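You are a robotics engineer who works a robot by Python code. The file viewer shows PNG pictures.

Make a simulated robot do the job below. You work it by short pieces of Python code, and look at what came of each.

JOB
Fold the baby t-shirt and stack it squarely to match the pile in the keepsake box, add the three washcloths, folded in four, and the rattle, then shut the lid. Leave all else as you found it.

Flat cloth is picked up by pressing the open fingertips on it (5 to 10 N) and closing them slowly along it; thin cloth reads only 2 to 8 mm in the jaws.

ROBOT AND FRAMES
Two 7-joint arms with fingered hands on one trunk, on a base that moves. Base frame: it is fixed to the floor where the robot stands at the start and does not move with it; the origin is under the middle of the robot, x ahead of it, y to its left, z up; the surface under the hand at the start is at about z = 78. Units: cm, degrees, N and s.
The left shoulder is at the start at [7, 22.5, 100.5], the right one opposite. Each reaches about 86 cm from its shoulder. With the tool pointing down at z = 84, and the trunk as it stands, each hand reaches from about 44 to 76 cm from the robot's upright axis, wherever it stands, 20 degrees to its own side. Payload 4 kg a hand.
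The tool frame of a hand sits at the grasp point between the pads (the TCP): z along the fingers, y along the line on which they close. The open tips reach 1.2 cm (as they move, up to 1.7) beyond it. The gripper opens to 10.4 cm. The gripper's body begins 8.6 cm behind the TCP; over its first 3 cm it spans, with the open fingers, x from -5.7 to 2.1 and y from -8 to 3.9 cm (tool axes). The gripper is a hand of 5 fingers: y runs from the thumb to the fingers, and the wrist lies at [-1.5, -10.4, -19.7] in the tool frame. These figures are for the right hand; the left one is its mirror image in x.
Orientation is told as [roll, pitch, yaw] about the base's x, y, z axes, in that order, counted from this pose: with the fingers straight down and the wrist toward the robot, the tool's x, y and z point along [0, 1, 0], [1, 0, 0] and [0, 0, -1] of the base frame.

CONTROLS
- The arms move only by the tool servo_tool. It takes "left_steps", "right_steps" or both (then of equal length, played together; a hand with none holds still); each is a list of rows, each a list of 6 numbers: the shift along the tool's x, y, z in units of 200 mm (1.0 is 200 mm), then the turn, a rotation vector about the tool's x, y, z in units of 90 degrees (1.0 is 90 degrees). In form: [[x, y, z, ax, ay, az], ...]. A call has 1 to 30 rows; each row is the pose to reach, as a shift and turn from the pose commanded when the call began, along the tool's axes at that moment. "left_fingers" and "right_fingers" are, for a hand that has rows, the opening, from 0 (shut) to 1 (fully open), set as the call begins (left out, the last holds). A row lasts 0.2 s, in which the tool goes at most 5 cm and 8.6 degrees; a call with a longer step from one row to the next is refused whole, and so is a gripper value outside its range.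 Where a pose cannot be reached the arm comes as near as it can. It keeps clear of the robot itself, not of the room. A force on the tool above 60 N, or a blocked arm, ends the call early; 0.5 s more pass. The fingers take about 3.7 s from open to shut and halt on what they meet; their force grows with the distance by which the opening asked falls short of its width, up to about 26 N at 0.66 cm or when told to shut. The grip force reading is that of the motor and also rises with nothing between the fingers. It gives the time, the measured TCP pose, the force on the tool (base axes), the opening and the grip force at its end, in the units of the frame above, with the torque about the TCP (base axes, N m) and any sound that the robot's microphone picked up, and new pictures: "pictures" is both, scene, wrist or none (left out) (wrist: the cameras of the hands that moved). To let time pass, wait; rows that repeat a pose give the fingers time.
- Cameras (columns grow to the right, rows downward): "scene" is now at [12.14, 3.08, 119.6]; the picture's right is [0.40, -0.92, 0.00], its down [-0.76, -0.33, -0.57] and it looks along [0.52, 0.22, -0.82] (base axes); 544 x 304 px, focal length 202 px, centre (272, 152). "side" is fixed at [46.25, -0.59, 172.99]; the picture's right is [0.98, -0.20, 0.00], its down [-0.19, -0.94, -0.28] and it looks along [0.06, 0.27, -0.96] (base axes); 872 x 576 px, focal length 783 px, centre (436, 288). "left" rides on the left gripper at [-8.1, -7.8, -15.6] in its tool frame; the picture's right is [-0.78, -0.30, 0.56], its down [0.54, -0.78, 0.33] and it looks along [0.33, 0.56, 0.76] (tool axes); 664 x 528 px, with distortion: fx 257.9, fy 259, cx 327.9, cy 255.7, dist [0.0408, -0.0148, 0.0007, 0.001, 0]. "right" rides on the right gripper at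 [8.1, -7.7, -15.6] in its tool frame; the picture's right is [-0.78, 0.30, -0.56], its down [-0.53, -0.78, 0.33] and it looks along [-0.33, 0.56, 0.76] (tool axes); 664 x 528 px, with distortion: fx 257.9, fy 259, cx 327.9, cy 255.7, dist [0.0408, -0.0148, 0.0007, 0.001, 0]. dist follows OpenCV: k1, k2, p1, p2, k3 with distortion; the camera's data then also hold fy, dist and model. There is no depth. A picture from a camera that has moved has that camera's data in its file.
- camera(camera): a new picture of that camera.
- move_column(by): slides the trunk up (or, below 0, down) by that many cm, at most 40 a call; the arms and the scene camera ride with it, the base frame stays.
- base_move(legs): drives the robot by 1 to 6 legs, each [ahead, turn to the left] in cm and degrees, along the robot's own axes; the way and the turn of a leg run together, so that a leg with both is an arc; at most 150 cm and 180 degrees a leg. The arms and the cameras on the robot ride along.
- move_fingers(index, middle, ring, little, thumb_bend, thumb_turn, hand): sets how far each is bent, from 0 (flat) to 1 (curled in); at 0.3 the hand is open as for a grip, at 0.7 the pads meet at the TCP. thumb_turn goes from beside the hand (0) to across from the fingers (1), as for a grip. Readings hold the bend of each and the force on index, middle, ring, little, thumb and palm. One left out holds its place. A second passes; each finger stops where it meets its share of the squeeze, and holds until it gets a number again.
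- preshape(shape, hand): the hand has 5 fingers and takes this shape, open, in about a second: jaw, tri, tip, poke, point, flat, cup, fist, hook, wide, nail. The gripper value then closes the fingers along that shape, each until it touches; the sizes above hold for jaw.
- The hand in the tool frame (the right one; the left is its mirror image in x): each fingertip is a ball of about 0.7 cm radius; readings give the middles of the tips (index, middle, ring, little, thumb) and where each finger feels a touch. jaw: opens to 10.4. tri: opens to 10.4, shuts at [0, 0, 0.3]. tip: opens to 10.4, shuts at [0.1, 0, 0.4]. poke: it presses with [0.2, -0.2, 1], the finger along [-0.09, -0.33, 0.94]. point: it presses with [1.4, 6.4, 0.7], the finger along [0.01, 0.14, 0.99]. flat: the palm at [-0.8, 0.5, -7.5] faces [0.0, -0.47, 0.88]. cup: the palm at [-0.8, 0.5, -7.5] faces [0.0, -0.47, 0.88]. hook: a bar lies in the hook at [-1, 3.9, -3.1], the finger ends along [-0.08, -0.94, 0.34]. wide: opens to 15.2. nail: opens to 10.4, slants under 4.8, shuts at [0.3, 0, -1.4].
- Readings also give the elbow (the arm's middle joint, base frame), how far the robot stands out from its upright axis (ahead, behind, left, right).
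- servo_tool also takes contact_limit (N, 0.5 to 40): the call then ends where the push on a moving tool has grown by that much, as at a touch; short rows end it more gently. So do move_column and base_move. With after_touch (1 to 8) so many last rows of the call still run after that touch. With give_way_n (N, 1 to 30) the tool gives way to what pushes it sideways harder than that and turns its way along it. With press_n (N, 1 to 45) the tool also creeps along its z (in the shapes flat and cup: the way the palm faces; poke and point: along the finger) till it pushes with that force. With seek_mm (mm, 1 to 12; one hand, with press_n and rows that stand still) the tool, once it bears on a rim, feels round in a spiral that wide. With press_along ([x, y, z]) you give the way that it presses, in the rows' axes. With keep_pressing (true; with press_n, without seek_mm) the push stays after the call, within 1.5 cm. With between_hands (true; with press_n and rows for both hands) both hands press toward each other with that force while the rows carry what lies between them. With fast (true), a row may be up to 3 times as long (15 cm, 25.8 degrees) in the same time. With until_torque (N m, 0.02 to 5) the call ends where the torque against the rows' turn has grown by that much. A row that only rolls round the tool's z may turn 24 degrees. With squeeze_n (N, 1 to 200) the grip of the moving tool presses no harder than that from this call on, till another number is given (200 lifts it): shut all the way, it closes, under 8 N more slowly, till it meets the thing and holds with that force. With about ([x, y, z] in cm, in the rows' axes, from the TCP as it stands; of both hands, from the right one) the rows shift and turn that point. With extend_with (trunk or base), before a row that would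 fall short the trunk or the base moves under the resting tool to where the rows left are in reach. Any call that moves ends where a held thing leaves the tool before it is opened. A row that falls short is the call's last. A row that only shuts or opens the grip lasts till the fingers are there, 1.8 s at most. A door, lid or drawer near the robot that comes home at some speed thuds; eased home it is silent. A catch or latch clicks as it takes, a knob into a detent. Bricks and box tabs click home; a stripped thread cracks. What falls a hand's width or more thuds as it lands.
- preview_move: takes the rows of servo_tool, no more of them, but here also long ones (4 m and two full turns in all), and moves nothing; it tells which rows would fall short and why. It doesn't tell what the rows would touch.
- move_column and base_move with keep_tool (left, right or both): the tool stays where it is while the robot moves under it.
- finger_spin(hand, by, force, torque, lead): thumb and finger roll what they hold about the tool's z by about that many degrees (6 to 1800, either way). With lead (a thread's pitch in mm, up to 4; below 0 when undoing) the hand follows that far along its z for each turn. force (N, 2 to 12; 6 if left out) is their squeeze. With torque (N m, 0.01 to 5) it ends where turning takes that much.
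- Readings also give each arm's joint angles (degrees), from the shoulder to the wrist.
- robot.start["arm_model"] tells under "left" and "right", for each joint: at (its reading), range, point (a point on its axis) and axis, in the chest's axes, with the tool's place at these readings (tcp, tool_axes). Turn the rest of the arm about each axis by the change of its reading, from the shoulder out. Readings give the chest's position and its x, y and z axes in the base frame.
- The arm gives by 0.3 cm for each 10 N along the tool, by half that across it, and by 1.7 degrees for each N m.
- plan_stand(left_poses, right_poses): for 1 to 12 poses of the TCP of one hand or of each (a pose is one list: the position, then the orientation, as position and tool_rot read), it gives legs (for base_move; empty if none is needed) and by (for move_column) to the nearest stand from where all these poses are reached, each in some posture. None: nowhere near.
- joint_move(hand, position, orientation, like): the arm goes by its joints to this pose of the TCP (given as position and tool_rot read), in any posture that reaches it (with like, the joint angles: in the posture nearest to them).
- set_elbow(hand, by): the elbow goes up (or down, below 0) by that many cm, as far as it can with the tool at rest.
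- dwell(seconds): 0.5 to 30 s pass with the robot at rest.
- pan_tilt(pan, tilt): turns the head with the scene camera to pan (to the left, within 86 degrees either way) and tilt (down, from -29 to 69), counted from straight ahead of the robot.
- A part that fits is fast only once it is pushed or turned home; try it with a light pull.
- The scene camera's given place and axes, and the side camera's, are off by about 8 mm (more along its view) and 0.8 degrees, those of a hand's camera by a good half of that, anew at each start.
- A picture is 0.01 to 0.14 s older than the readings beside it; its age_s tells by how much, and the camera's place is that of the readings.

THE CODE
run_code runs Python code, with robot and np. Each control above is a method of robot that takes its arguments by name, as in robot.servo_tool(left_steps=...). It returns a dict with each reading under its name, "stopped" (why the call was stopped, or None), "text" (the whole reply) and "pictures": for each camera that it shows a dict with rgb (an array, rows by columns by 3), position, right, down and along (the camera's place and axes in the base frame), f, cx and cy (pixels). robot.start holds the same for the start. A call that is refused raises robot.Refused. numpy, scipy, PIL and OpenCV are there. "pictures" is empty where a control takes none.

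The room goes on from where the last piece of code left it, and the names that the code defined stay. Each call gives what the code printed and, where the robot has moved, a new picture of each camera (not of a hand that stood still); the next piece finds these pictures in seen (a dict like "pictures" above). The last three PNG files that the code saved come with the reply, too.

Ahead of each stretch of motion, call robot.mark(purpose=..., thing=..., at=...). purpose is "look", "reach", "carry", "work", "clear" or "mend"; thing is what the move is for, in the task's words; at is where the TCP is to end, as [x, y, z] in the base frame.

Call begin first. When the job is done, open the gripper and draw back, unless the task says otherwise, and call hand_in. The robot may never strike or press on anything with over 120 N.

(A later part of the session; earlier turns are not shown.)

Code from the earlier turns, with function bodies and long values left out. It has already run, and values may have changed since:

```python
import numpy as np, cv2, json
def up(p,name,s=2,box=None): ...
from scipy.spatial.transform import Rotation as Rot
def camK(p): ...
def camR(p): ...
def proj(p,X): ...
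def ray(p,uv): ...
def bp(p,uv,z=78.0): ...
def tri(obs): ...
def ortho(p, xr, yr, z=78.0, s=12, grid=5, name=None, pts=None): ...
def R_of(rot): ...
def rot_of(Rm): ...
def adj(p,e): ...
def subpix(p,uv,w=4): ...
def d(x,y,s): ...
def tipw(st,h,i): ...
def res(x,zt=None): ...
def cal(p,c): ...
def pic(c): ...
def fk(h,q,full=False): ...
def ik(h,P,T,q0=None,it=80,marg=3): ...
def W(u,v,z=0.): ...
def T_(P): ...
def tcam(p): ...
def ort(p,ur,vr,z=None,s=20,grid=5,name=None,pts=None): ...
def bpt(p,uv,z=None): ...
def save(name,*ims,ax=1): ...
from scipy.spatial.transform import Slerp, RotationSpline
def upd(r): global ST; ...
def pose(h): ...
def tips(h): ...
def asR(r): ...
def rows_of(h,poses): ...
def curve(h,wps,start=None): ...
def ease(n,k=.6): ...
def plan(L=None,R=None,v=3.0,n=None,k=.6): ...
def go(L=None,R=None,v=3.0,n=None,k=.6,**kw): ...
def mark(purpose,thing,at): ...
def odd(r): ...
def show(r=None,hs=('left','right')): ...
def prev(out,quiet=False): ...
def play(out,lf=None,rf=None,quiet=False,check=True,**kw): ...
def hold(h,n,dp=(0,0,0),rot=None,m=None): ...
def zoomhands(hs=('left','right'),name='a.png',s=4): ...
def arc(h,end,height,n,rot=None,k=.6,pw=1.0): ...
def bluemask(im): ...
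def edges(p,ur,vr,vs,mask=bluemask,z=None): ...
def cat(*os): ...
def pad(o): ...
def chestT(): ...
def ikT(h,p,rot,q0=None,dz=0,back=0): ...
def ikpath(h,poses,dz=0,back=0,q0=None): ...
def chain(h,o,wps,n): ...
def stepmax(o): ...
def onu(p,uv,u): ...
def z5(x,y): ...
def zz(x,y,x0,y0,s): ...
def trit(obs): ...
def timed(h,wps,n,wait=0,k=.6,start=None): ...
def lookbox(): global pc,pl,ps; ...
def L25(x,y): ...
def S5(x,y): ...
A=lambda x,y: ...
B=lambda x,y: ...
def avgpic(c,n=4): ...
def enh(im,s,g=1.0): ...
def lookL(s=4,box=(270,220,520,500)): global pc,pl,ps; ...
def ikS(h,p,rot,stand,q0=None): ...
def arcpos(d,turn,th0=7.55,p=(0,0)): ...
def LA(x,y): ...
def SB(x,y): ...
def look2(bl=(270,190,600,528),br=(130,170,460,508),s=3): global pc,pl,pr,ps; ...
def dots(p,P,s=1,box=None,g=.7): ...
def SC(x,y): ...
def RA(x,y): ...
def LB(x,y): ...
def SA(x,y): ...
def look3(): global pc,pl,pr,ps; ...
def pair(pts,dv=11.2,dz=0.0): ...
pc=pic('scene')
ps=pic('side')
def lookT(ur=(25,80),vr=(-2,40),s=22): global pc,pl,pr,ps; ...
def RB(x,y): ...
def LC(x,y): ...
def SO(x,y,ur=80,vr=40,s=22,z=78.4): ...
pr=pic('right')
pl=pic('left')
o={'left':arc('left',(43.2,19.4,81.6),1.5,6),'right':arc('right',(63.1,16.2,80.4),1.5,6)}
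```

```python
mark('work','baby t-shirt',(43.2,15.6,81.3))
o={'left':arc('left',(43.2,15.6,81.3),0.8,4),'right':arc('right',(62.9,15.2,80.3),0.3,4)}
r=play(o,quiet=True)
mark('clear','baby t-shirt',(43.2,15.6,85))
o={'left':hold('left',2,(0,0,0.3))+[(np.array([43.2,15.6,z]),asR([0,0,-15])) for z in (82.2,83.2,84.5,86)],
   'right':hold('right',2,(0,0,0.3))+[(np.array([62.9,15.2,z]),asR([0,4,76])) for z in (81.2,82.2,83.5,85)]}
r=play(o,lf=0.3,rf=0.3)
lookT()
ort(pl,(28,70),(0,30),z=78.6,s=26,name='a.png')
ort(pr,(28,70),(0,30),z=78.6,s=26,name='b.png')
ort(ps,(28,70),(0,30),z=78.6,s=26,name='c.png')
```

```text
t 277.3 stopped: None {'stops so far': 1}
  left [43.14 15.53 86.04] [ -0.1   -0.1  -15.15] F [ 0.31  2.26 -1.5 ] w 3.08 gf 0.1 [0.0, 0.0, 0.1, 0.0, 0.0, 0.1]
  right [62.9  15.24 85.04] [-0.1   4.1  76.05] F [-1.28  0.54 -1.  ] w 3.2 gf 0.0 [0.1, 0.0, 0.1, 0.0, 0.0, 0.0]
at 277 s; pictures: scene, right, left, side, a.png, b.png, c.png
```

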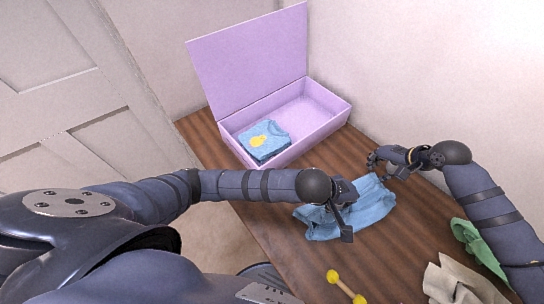

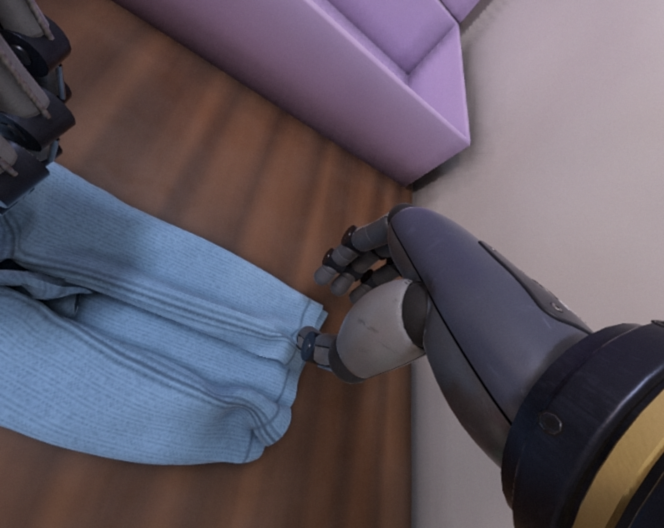

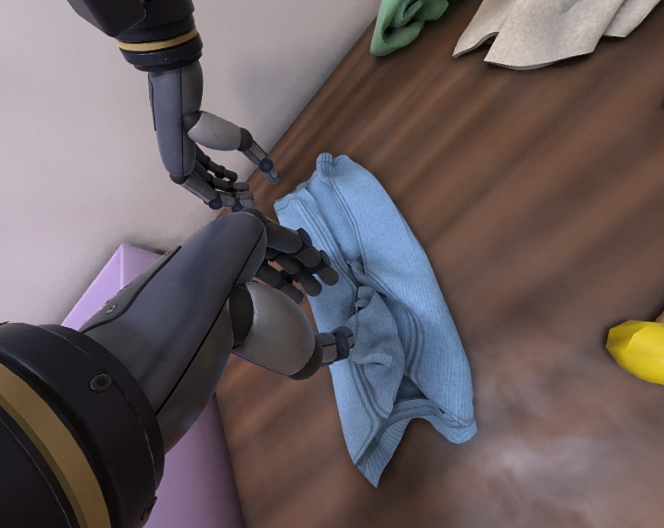

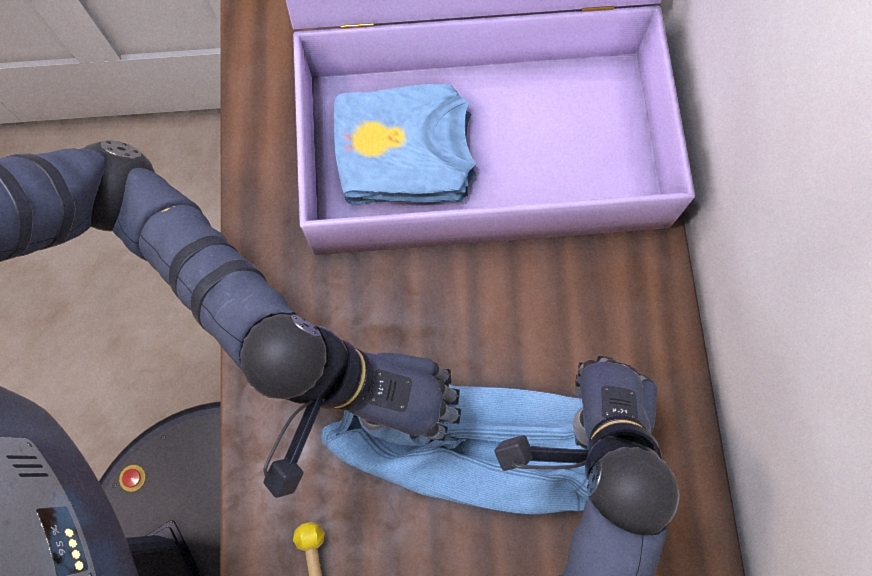

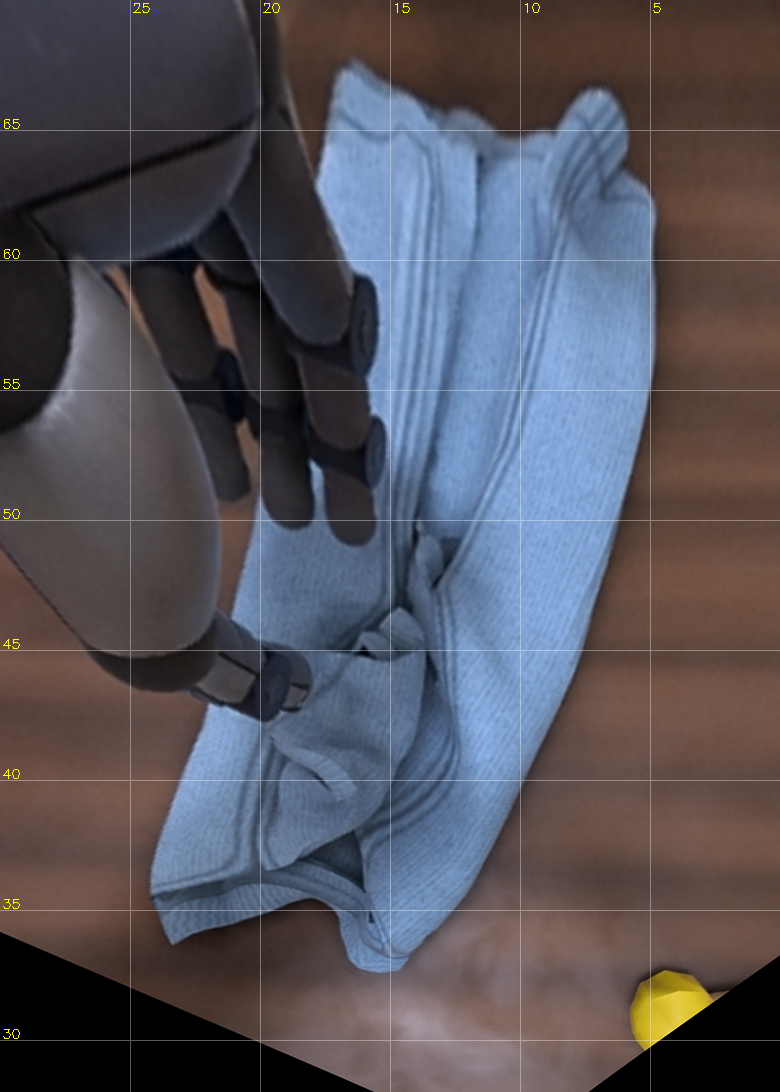

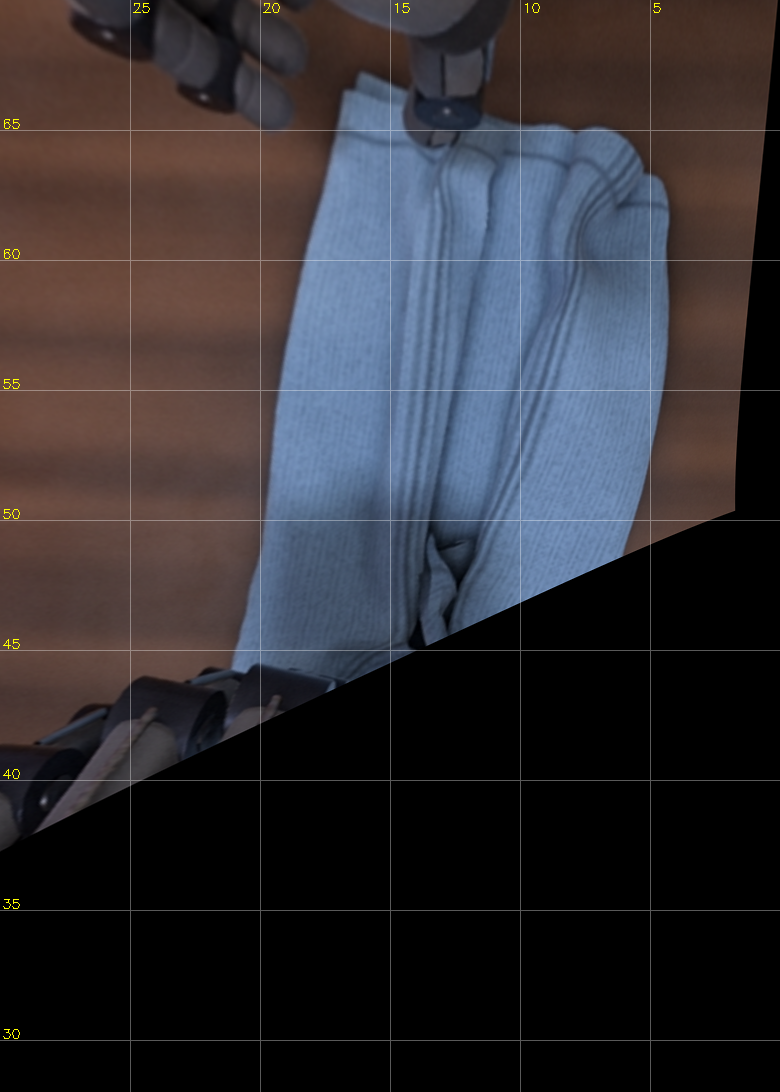

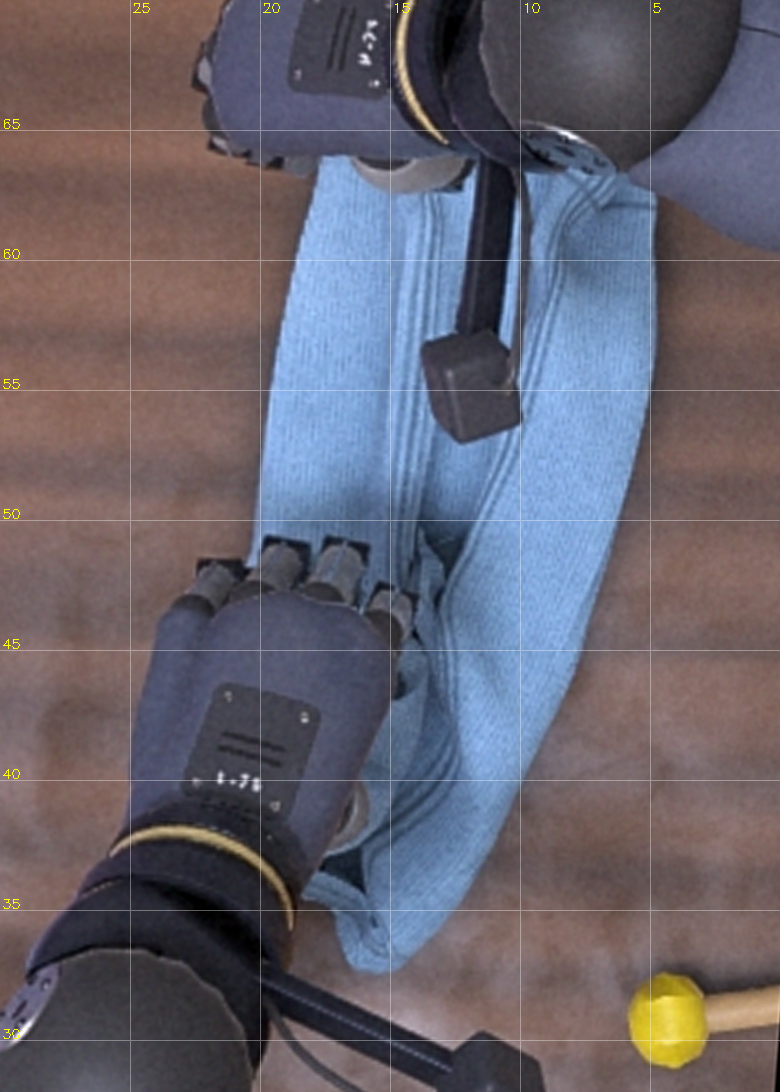

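```python
rL0=[-12,-8,-28]; rR0=[12,-8,15]
PL=(35.1,23.0); PR=(34.3,13.75)
o=plan(L=[((38.5,22.5,86),[-8,-5,-24]),((PL[0],PL[1]+0.2,83),rL0),((PL[0],PL[1],81.2),rL0)],
       R=[((52,11,86.5),[4,0,56]),((40,11.5,85),[10,-6,26]),((PR[0]+0.3,PR[1]-0.2,82.8),rR0),((PR[0],PR[1],81.2),rR0)],v=2.8)
print(len(o['left'])); prev(o)
o_app=o
# test the fold too
def foldrows(sL,sR,eL,eR,h,n):
    out={}
    for hh,(s_,e_) in (('left',(sL,eL)),('right',(sR,eR))):
        p=np.array(s_[0],float); q=np.array(e_[0],float); g=Slerp([0,1],Rot.from_matrix([asR(s_[1]),asR(e_[1])])); rows=[]
        for a in ease(n,.6):
            f=.75*(1-np.cos(np.pi*a))/2+.25*a
            x=p+(q-p)*f; x[2]+=h*np.sin(np.pi*min(a,1))
            rows.append((x,g(min(a,1)).as_matrix()))
        out[hh]=rows
    return out
for pe,ro in ((25,20),(15,18)):
    f=foldrows(((36.6,22.2,79.6),rL0),((35.7,14.1,79.6),rR0),((64.8,14.8,82),[-ro,pe,-30]),((62.0,7.0,82),[ro,pe,0]),11,10)
    t={h:o[h][1::2]+f[h] for h in o}
    print(pe,ro); prev(t)
```

```text
14
every row is in reach
25 20
left hand would fall short: row 16, 17 (row 16: the arm would meet the robot's body; short by 2.3 cm and 2.0 degrees; no clear posture reaches the last pose from here; it does with the base 10.0 cm ahead and 0.0 to the left and the trunk moved by -30.0; it does with the tool turned by [6.0, -29.0, -3.0] degrees about the base axes; with extend_with the robot looks for a place from which the rows are in reach)
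15 18
left hand would fall short: row 17 (row 17: the arm would meet the robot's body; short by 1.1 cm and 1.0 degrees; the last pose is in reach with the trunk moved by -5.0 cm; with extend_with the robot looks for a place from which the rows are in reach)
at 277 s; pictures: scene, side
```

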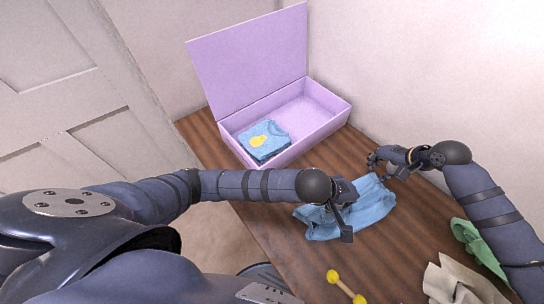

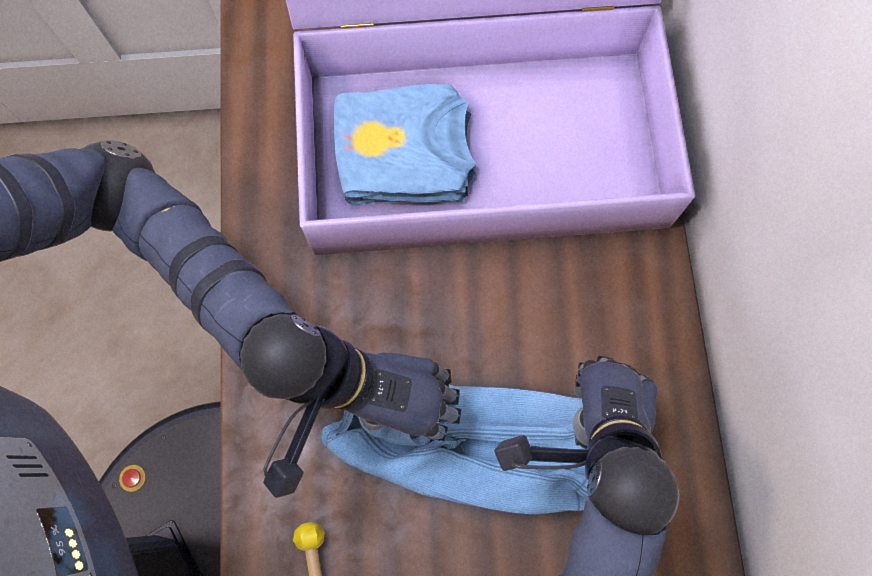

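```python
def short(out):
    n=len(next(iter(out.values()))); idx=np.unique(np.linspace(0,n-1,min(n,30)).round().astype(int))
    r=robot.preview_move(**{h+'_steps':rows_of(h,[ps_[i] for i in idx]) for h,ps_ in out.items()})
    if 'every row is in reach' in r['text']: return 'OK'
    return ' | '.join(l[:150] for l in r['text'].split('\n') if 'fall short' in l)
for eL,eR in (([-18,10,-30],[18,10,0]),([-12,10,-40],[18,15,10]),([-10,15,-45],[15,20,20]),([-18,15,-15],[18,20,20]),([-10,15,-20],[10,20,45]),([-18,5,-30],[18,15,10]),([-10,20,-20],[10,25,45])):
    f=foldrows(((36.6,22.2,79.6),rL0),((35.7,14.1,79.6),rR0),((64.8,14.8,82),eL),((62.0,7.0,82),eR),11,10)
    t={h:o_app[h][1::2]+f[h] for h in o_app}
    print(eL,eR,short(t))
    print('   left only',short({'left':t['left']})[:200])
```

```text
[-18, 10, -30] [18, 10, 0] OK
   left only OK
[-12, 10, -40] [18, 15, 10] OK
   left only OK
[-10, 15, -45] [15, 20, 20] left hand would fall short: row 17 (row 17: the arm is stretched; short by 2.0 cm and 2.0 degrees; the last pose is in reach with the trunk moved by -
   left only left hand would fall short: row 17 (row 17: the arm is stretched; short by 2.0 cm and 2.0 degrees; the last pose is in reach with the trunk moved by -
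[-18, 15, -15] [18, 20, 20] OK
   left only OK
[-10, 15, -20] [10, 20, 45] OK
   left only OK
[-18, 5, -30] [18, 15, 10] OK
   left only OK
[-10, 20, -20] [10, 25, 45] left hand would fall short: row 17 (row 17: the arm would meet the robot's body; short by 0.8 cm and 1.0 degrees; the last pose is in reach with the t
   left only left hand would fall short: row 17 (row 17: the arm would meet the robot's body; short by 0.8 cm and 1.0 degrees; the last pose is in reach with the t
at 277 s; pictures: scene, side
```

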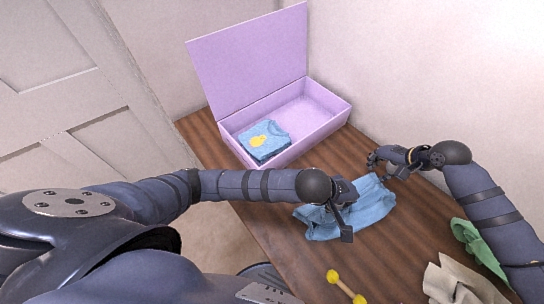

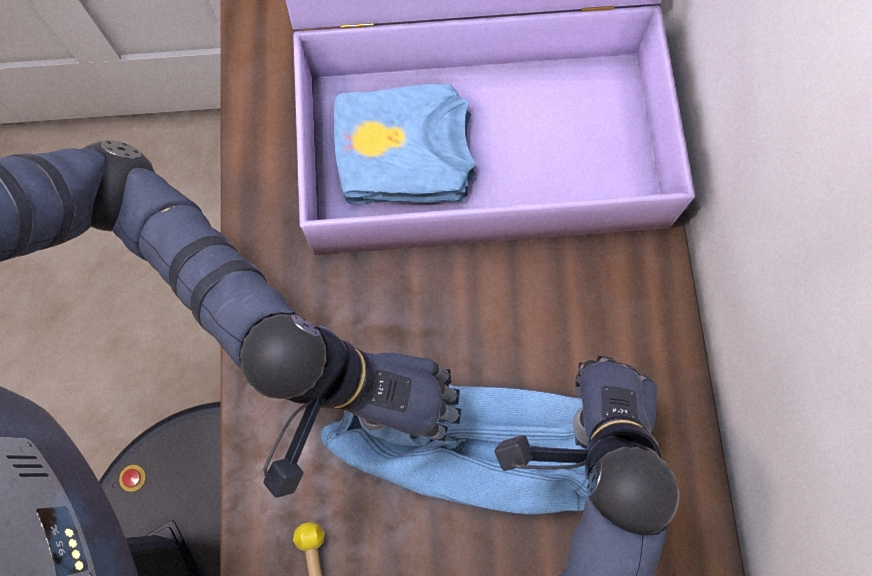

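```python
mark('reach','baby t-shirt',(PL[0],PL[1],81.2))
r=play(o_app,lf=0.32,rf=0.3)
print(tips('left').round(1)); print(tips('right').round(1))
lookT()
def tipdots(p,box,s=4):
    P=[]
    for h in ('left','right'):
        t=tips(h)[[0,1,2,4]].copy(); t[:,2]=78.6; P+=list(t)
    return dots(p,np.array(P),s,box)
save('a.png',enh(pl['rgb'][150:450,230:480],4,0.7)); save('b.png',enh(pr['rgb'][150:450,190:440],4,0.7))
```

```text
t 280.6 stopped: None {'stops so far': 1}
  left [35.05 23.09 81.24] [-11.6   -7.6  -27.75] F [1.02 0.64 1.  ] w 3.28 gf 0.1 [0.0, 0.1, 0.1, 0.0, 0.0, 0.0]
  right [34.24 13.75 81.12] [11.9  -7.8  15.15] F [ 0.59  0.08 -1.3 ] w 3.2 gf 0.0 [0.1, 0.0, 0.0, 0.0, 0.0, 0.1]
[[36.8 21.4 81.3]
 [37.7 22.9 80.9]
 [38.6 24.4 81. ]
 [39.3 25.8 81.9]
 [32.8 24.2 80.6]]
[[36.3 15.  81.2]
 [36.8 13.4 80.8]
 [37.2 11.8 80.8]
 [37.7 10.  81.8]
 [31.9 13.2 80.5]]
at 281 s; pictures: scene, right, left, side, a.png, b.png
```

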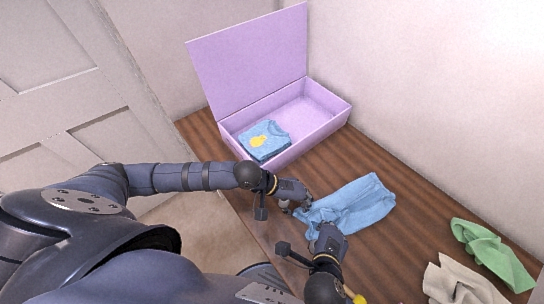

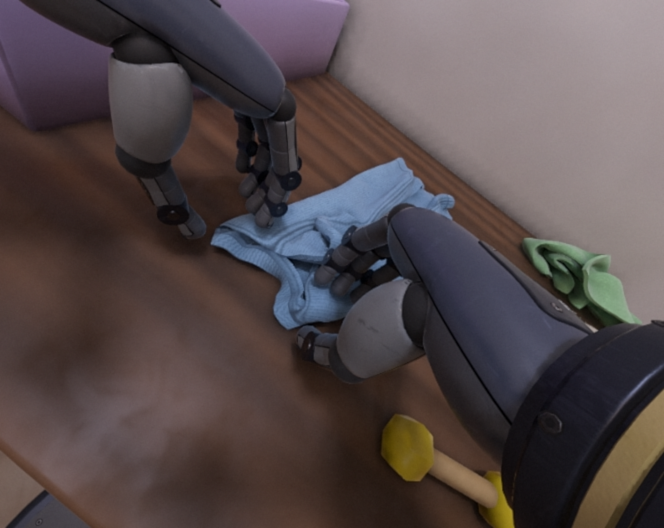

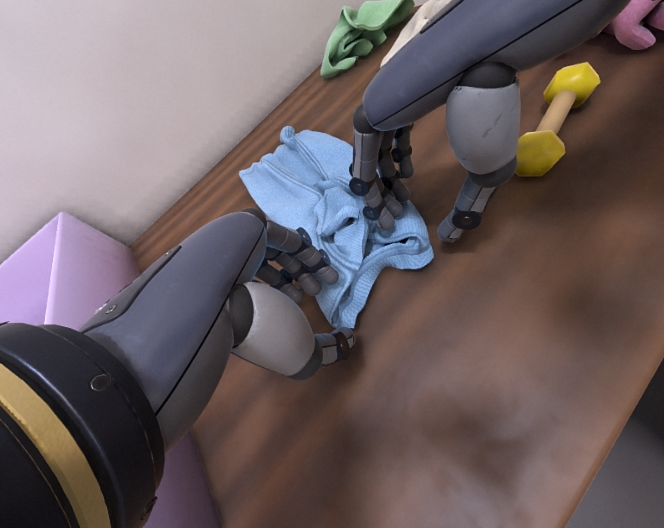

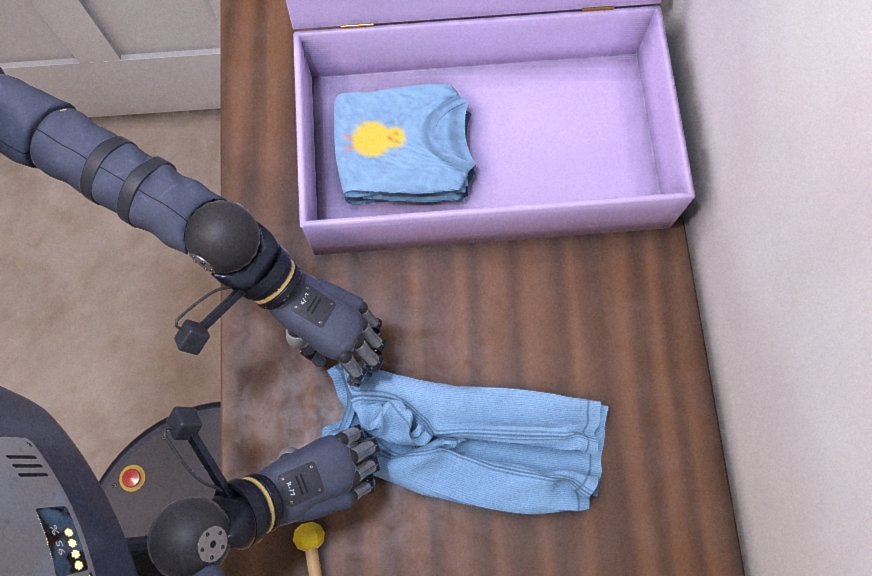

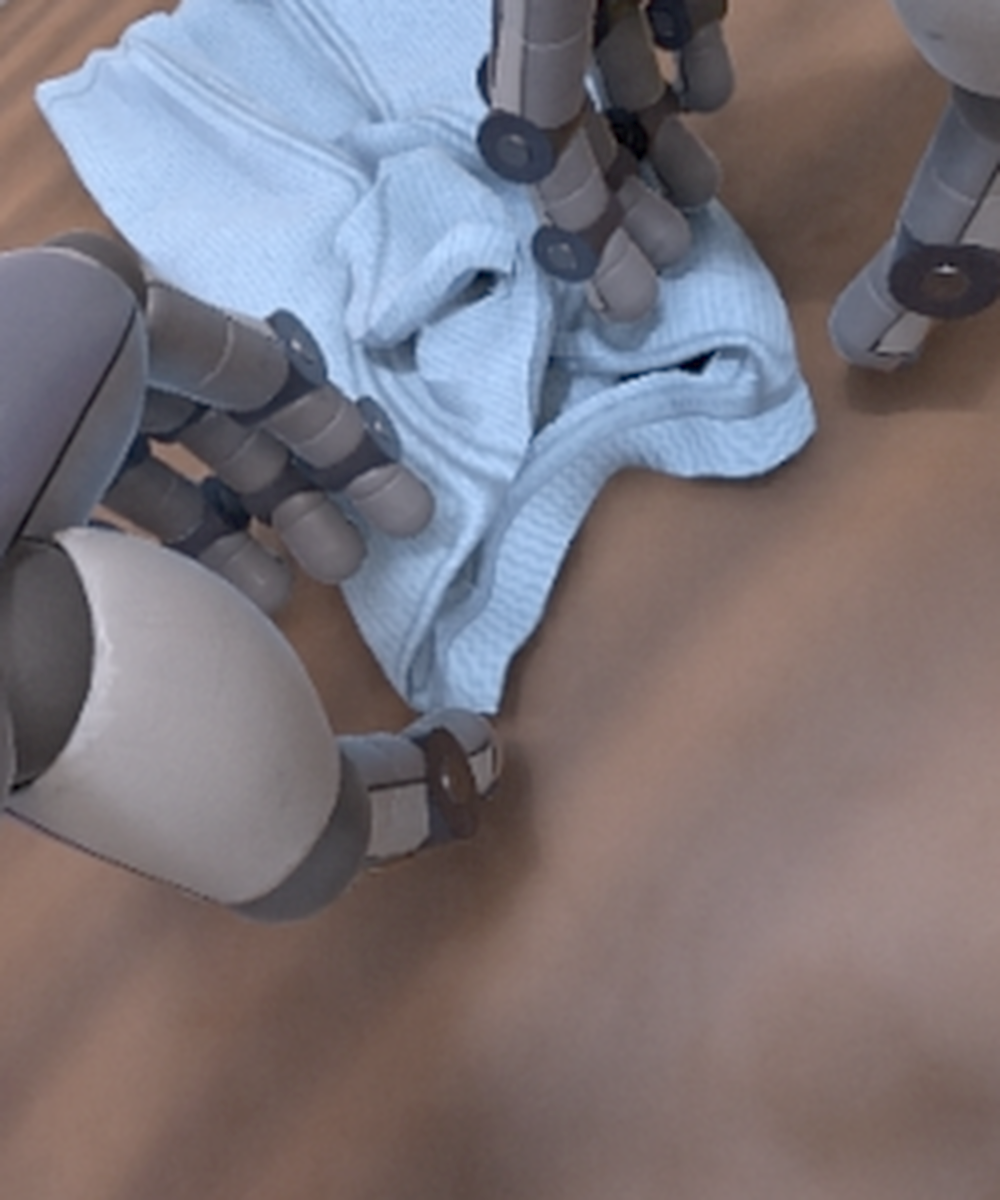

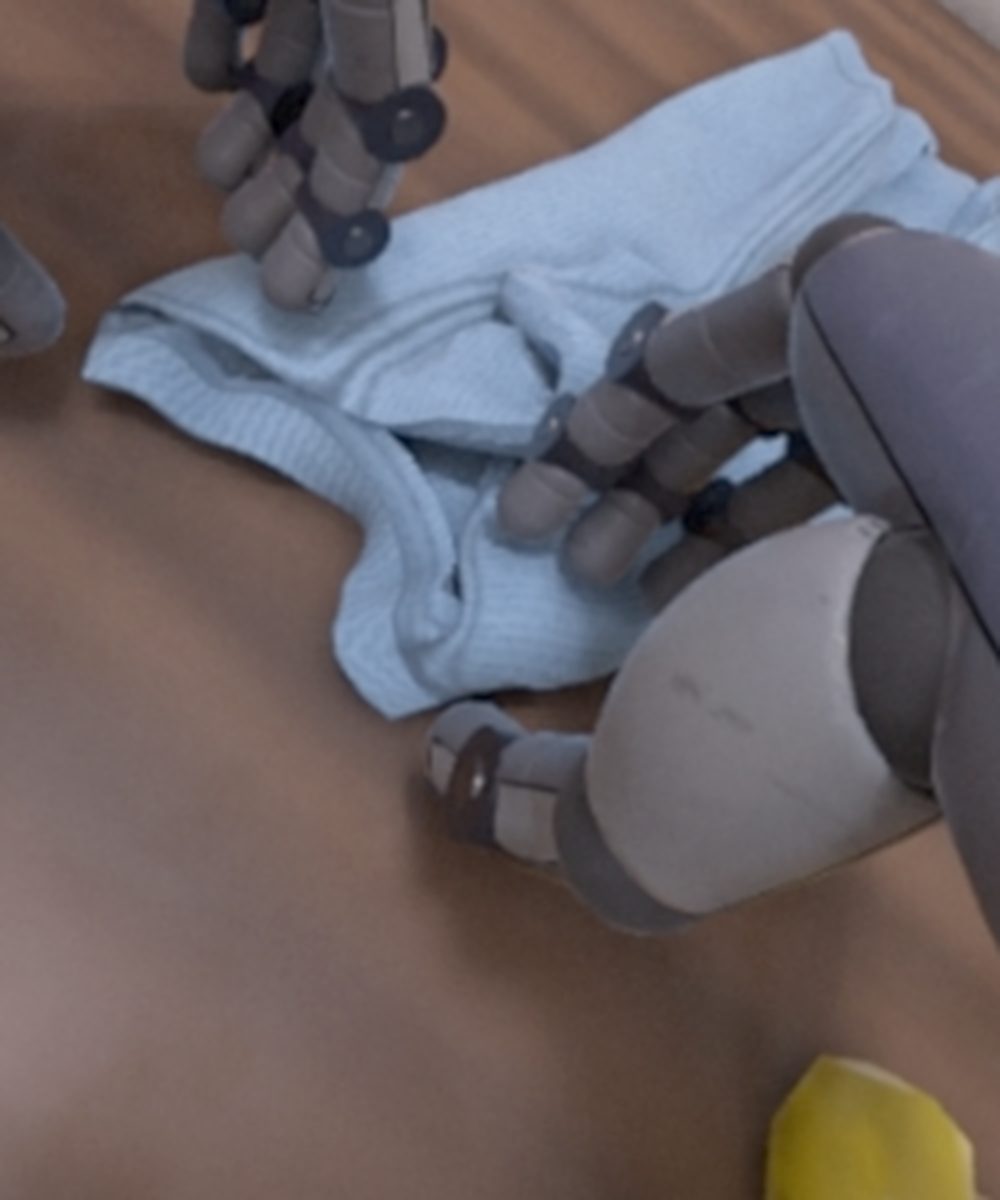

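```python
mark('reach','baby t-shirt',(36.6,22.2,79.5))
o={'left':hold('left',2,(0,-0.1,-1.1)),'right':hold('right',2,(0.1,0.15,-1.0))}
r=play(o,quiet=True)
r=play({h:hold(h,4) for h in ('left','right')},press_n=6,check=False)
print(tips('left').round(1)); print(tips('right').round(1))
eL=np.array([np.cos(np.radians(-28)),np.sin(np.radians(-28))]); eR=np.array([np.cos(np.radians(15)),np.sin(np.radians(15))])
o={'left':hold('left',8,(*(1.4*eL),-0.05),m=5),'right':hold('right',8,(*(1.4*eR),-0.05),m=5)}
r=play(o,lf=0,rf=0,check=False)
print(tips('left').round(1)); print(tips('right').round(1))
lookT()
save('a.png',enh(pl['rgb'][150:450,230:480],4,0.7)); save('b.png',enh(pr['rgb'][150:450,190:440],4,0.7))
```

```text
t 282.5 stopped: None {'stops so far': 1}
  left [35.06 22.84 79.61] [-11.5   -7.7  -27.75] F [0.05 2.63 1.5 ] w 3.28 gf 0.0 [0.1, 0.0, 0.1, 0.0, 0.1, 0.0]
  right [34.42 14.03 79.54] [12.   -7.7  15.25] F [-1.67 -1.84  6.3 ] w 3.21 gf 0.0 [0.1, 0.1, 0.0, 0.1, 6.3, 0.1]
[[36.9 21.2 79.7]
 [37.7 22.7 79.3]
 [38.6 24.1 79.3]
 [39.3 25.5 80.3]
 [32.8 23.9 78.9]]
[[36.5 15.3 79.6]
 [37.  13.7 79.2]
 [37.4 12.  79.3]
 [37.9 10.3 80.2]
 [32.1 13.5 79. ]]
t 284.6 stopped: None {'stops so far': 1}
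  left [36.35 22.21 79.65] [-11.5   -7.7  -27.75] F [0.36 1.06 3.3 ] w 0.0 gf 26.0 [0.1, 0.1, 0.0, 0.1, 0.1, 0.0]
  right [35.96 14.51 79.56] [11.8  -8.2  15.25] F [1.43 0.59 2.7 ] w 0.0 gf 26.4 [0.0, 0.0, 0.0, 0.0, 0.0, 0.1]
[[36.4 21.3 79.3]
 [37.3 22.8 79.1]
 [37.7 24.6 79.1]
 [38.5 26.  80. ]
 [35.8 22.4 79.3]]
[[36.  15.4 79.3]
 [36.6 13.7 79.1]
 [36.5 11.9 79. ]
 [37.3 10.3 79.9]
 [35.1 14.3 78.9]]
at 285 s; pictures: scene, right, left, side, a.png, b.png
```

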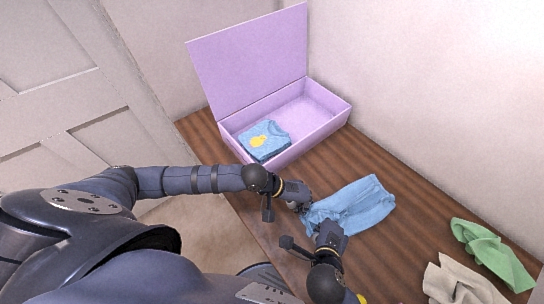

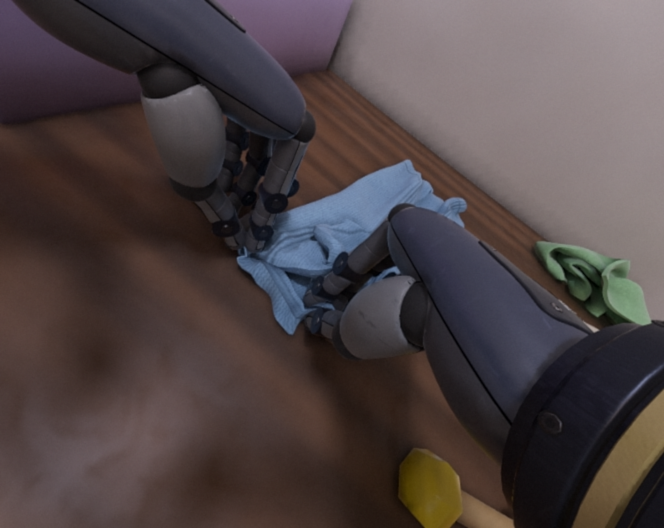

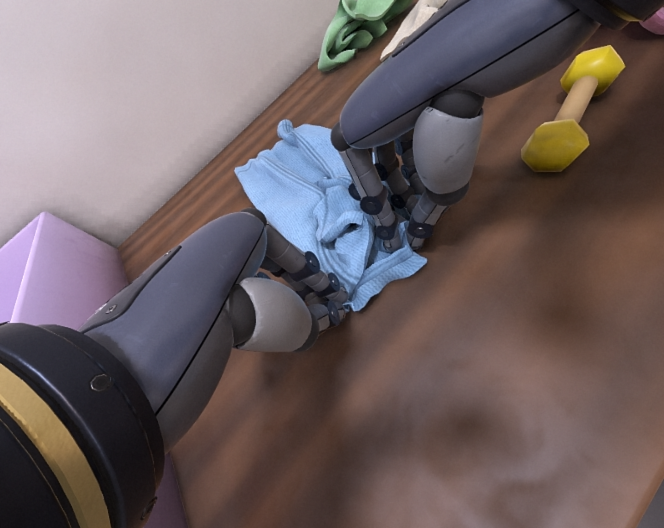

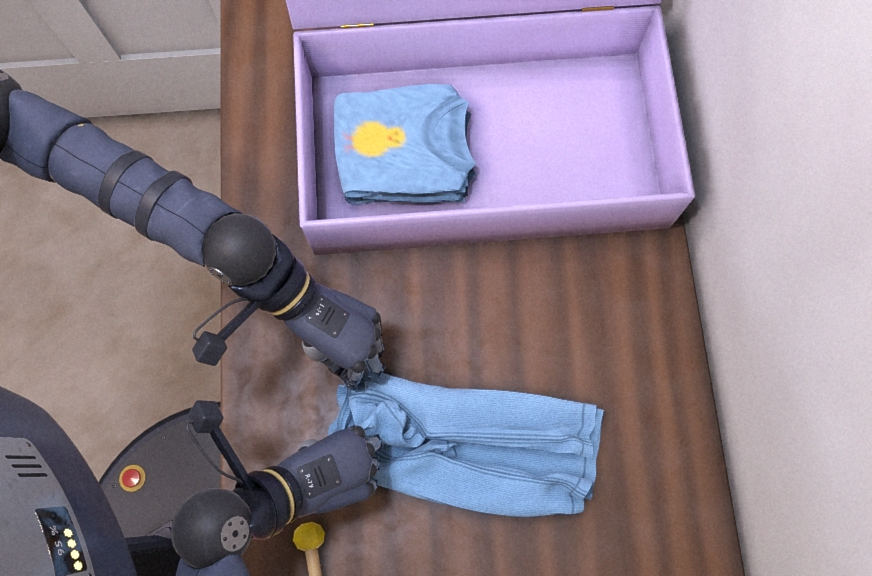

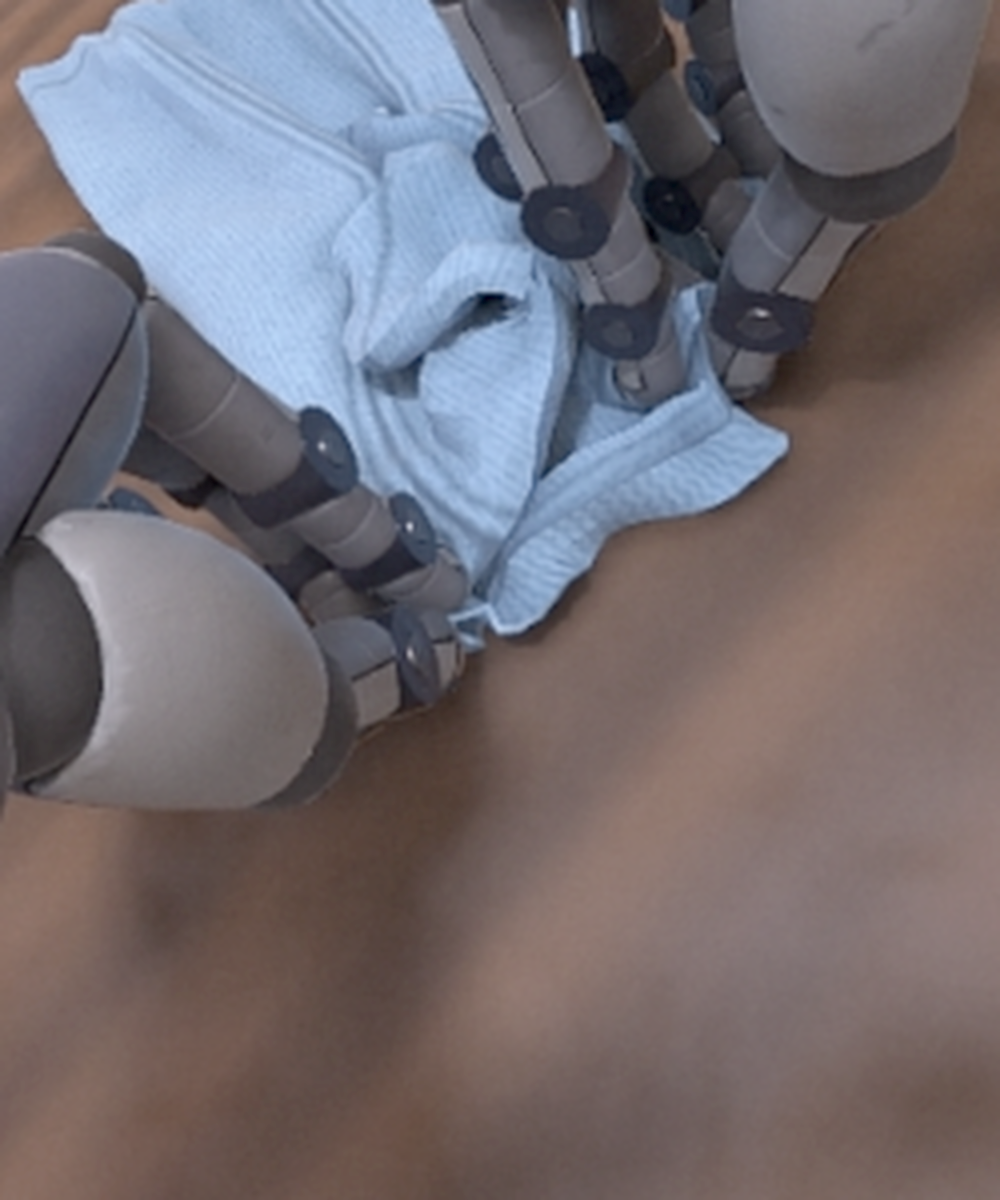

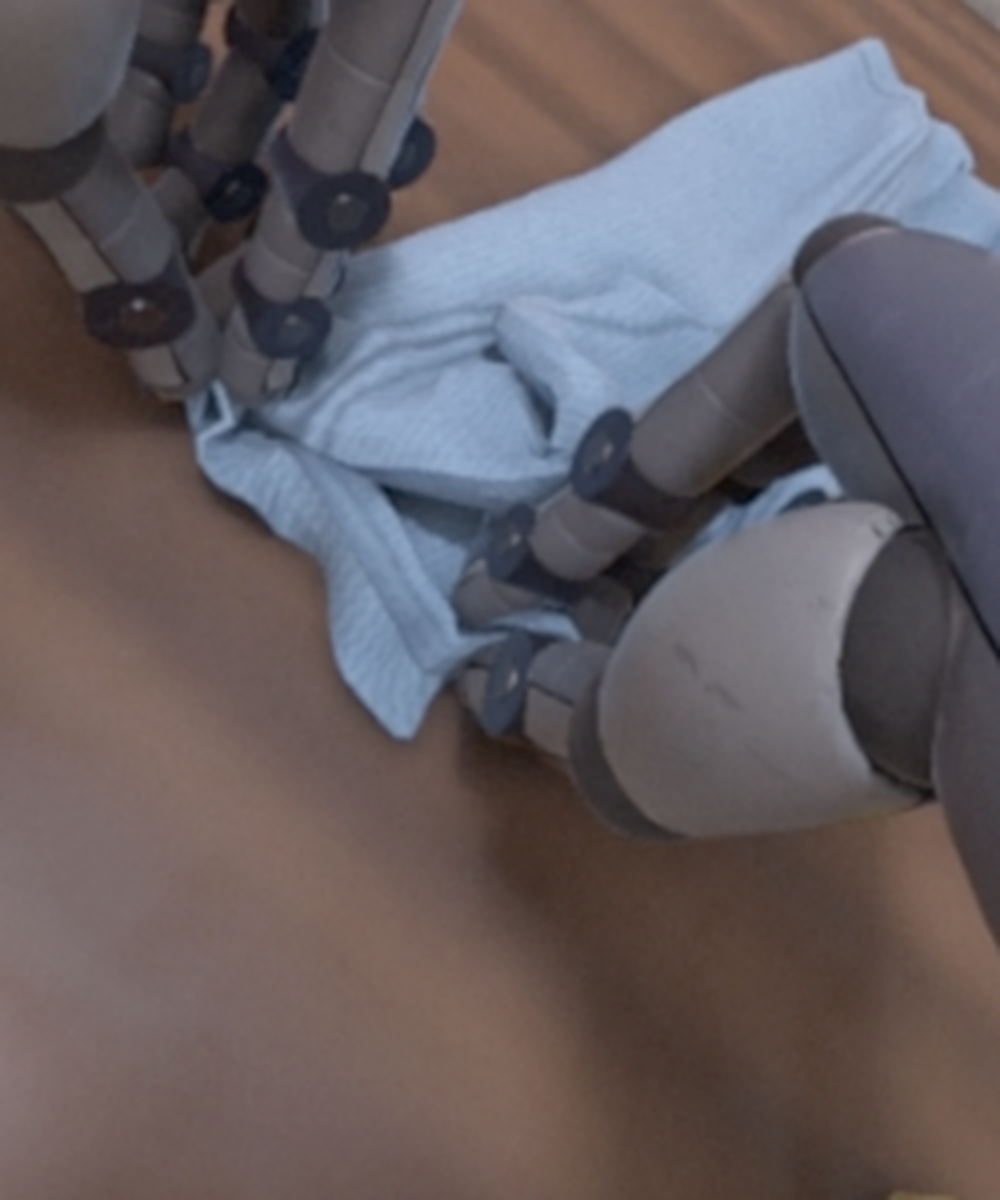

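```python
pL,RL=pose('left'); pR,RR=pose('right')
F=foldrows((pL,rot_of(RL)),(pR,rot_of(RR)),((64.5,14.7,82),[-17,15,-20]),((61.7,6.7,82),[16,20,12]),11.5,22)
print(short(F))
for i in range(0,22,2): print(F['left'][i][0].round(1),F['right'][i][0].round(1))
mark('work','baby t-shirt',(64.5,14.7,82))
r=play({h:F[h][:9] for h in F})
lookT()
save('a.png',enh(pl['rgb'][100:528,150:560],3,0.7)); save('b.png',enh(pr['rgb'][100:528,100:510],3,0.7))
```

```text
OK
[36.5 22.2 80.5] [36.1 14.5 80.4]
[37.3 21.9 82.8] [36.8 14.2 82.7]
[39.  21.5 85.7] [38.4 13.8 85.6]
[41.9 20.7 88.8] [41.  13.  88.7]
[45.8 19.7 91.2] [44.6 11.9 91.1]
[50.4 18.5 92.3] [48.8 10.6 92.3]
[55.1 17.2 91.9] [53.1  9.3 91.9]
[59.  16.2 90.2] [56.7  8.2 90.2]
[61.8 15.4 87.6] [59.3  7.4 87.6]
[63.5 15.  85. ] [60.8  7.  84.9]
[64.3 14.7 82.8] [61.5  6.7 82.8]
t 291.8 stopped: None {'stops so far': 1}
  left [45.83 19.73 91.06] [-14.1    0.9  -24.75] F [0.22 0.63 0.  ] w 0.0 gf 26.5 [0.1, 0.1, 0.1, 0.0, 0.1, 0.1]
  right [44.6  11.73 90.7 ] [13.7   2.4  13.45] F [-0.96  1.89 -0.5 ] w 0.0 gf 25.8 [0.1, 0.1, 0.1, 0.0, 0.0, 0.0]
at 292 s; pictures: scene, right, left, side, a.png, b.png
```

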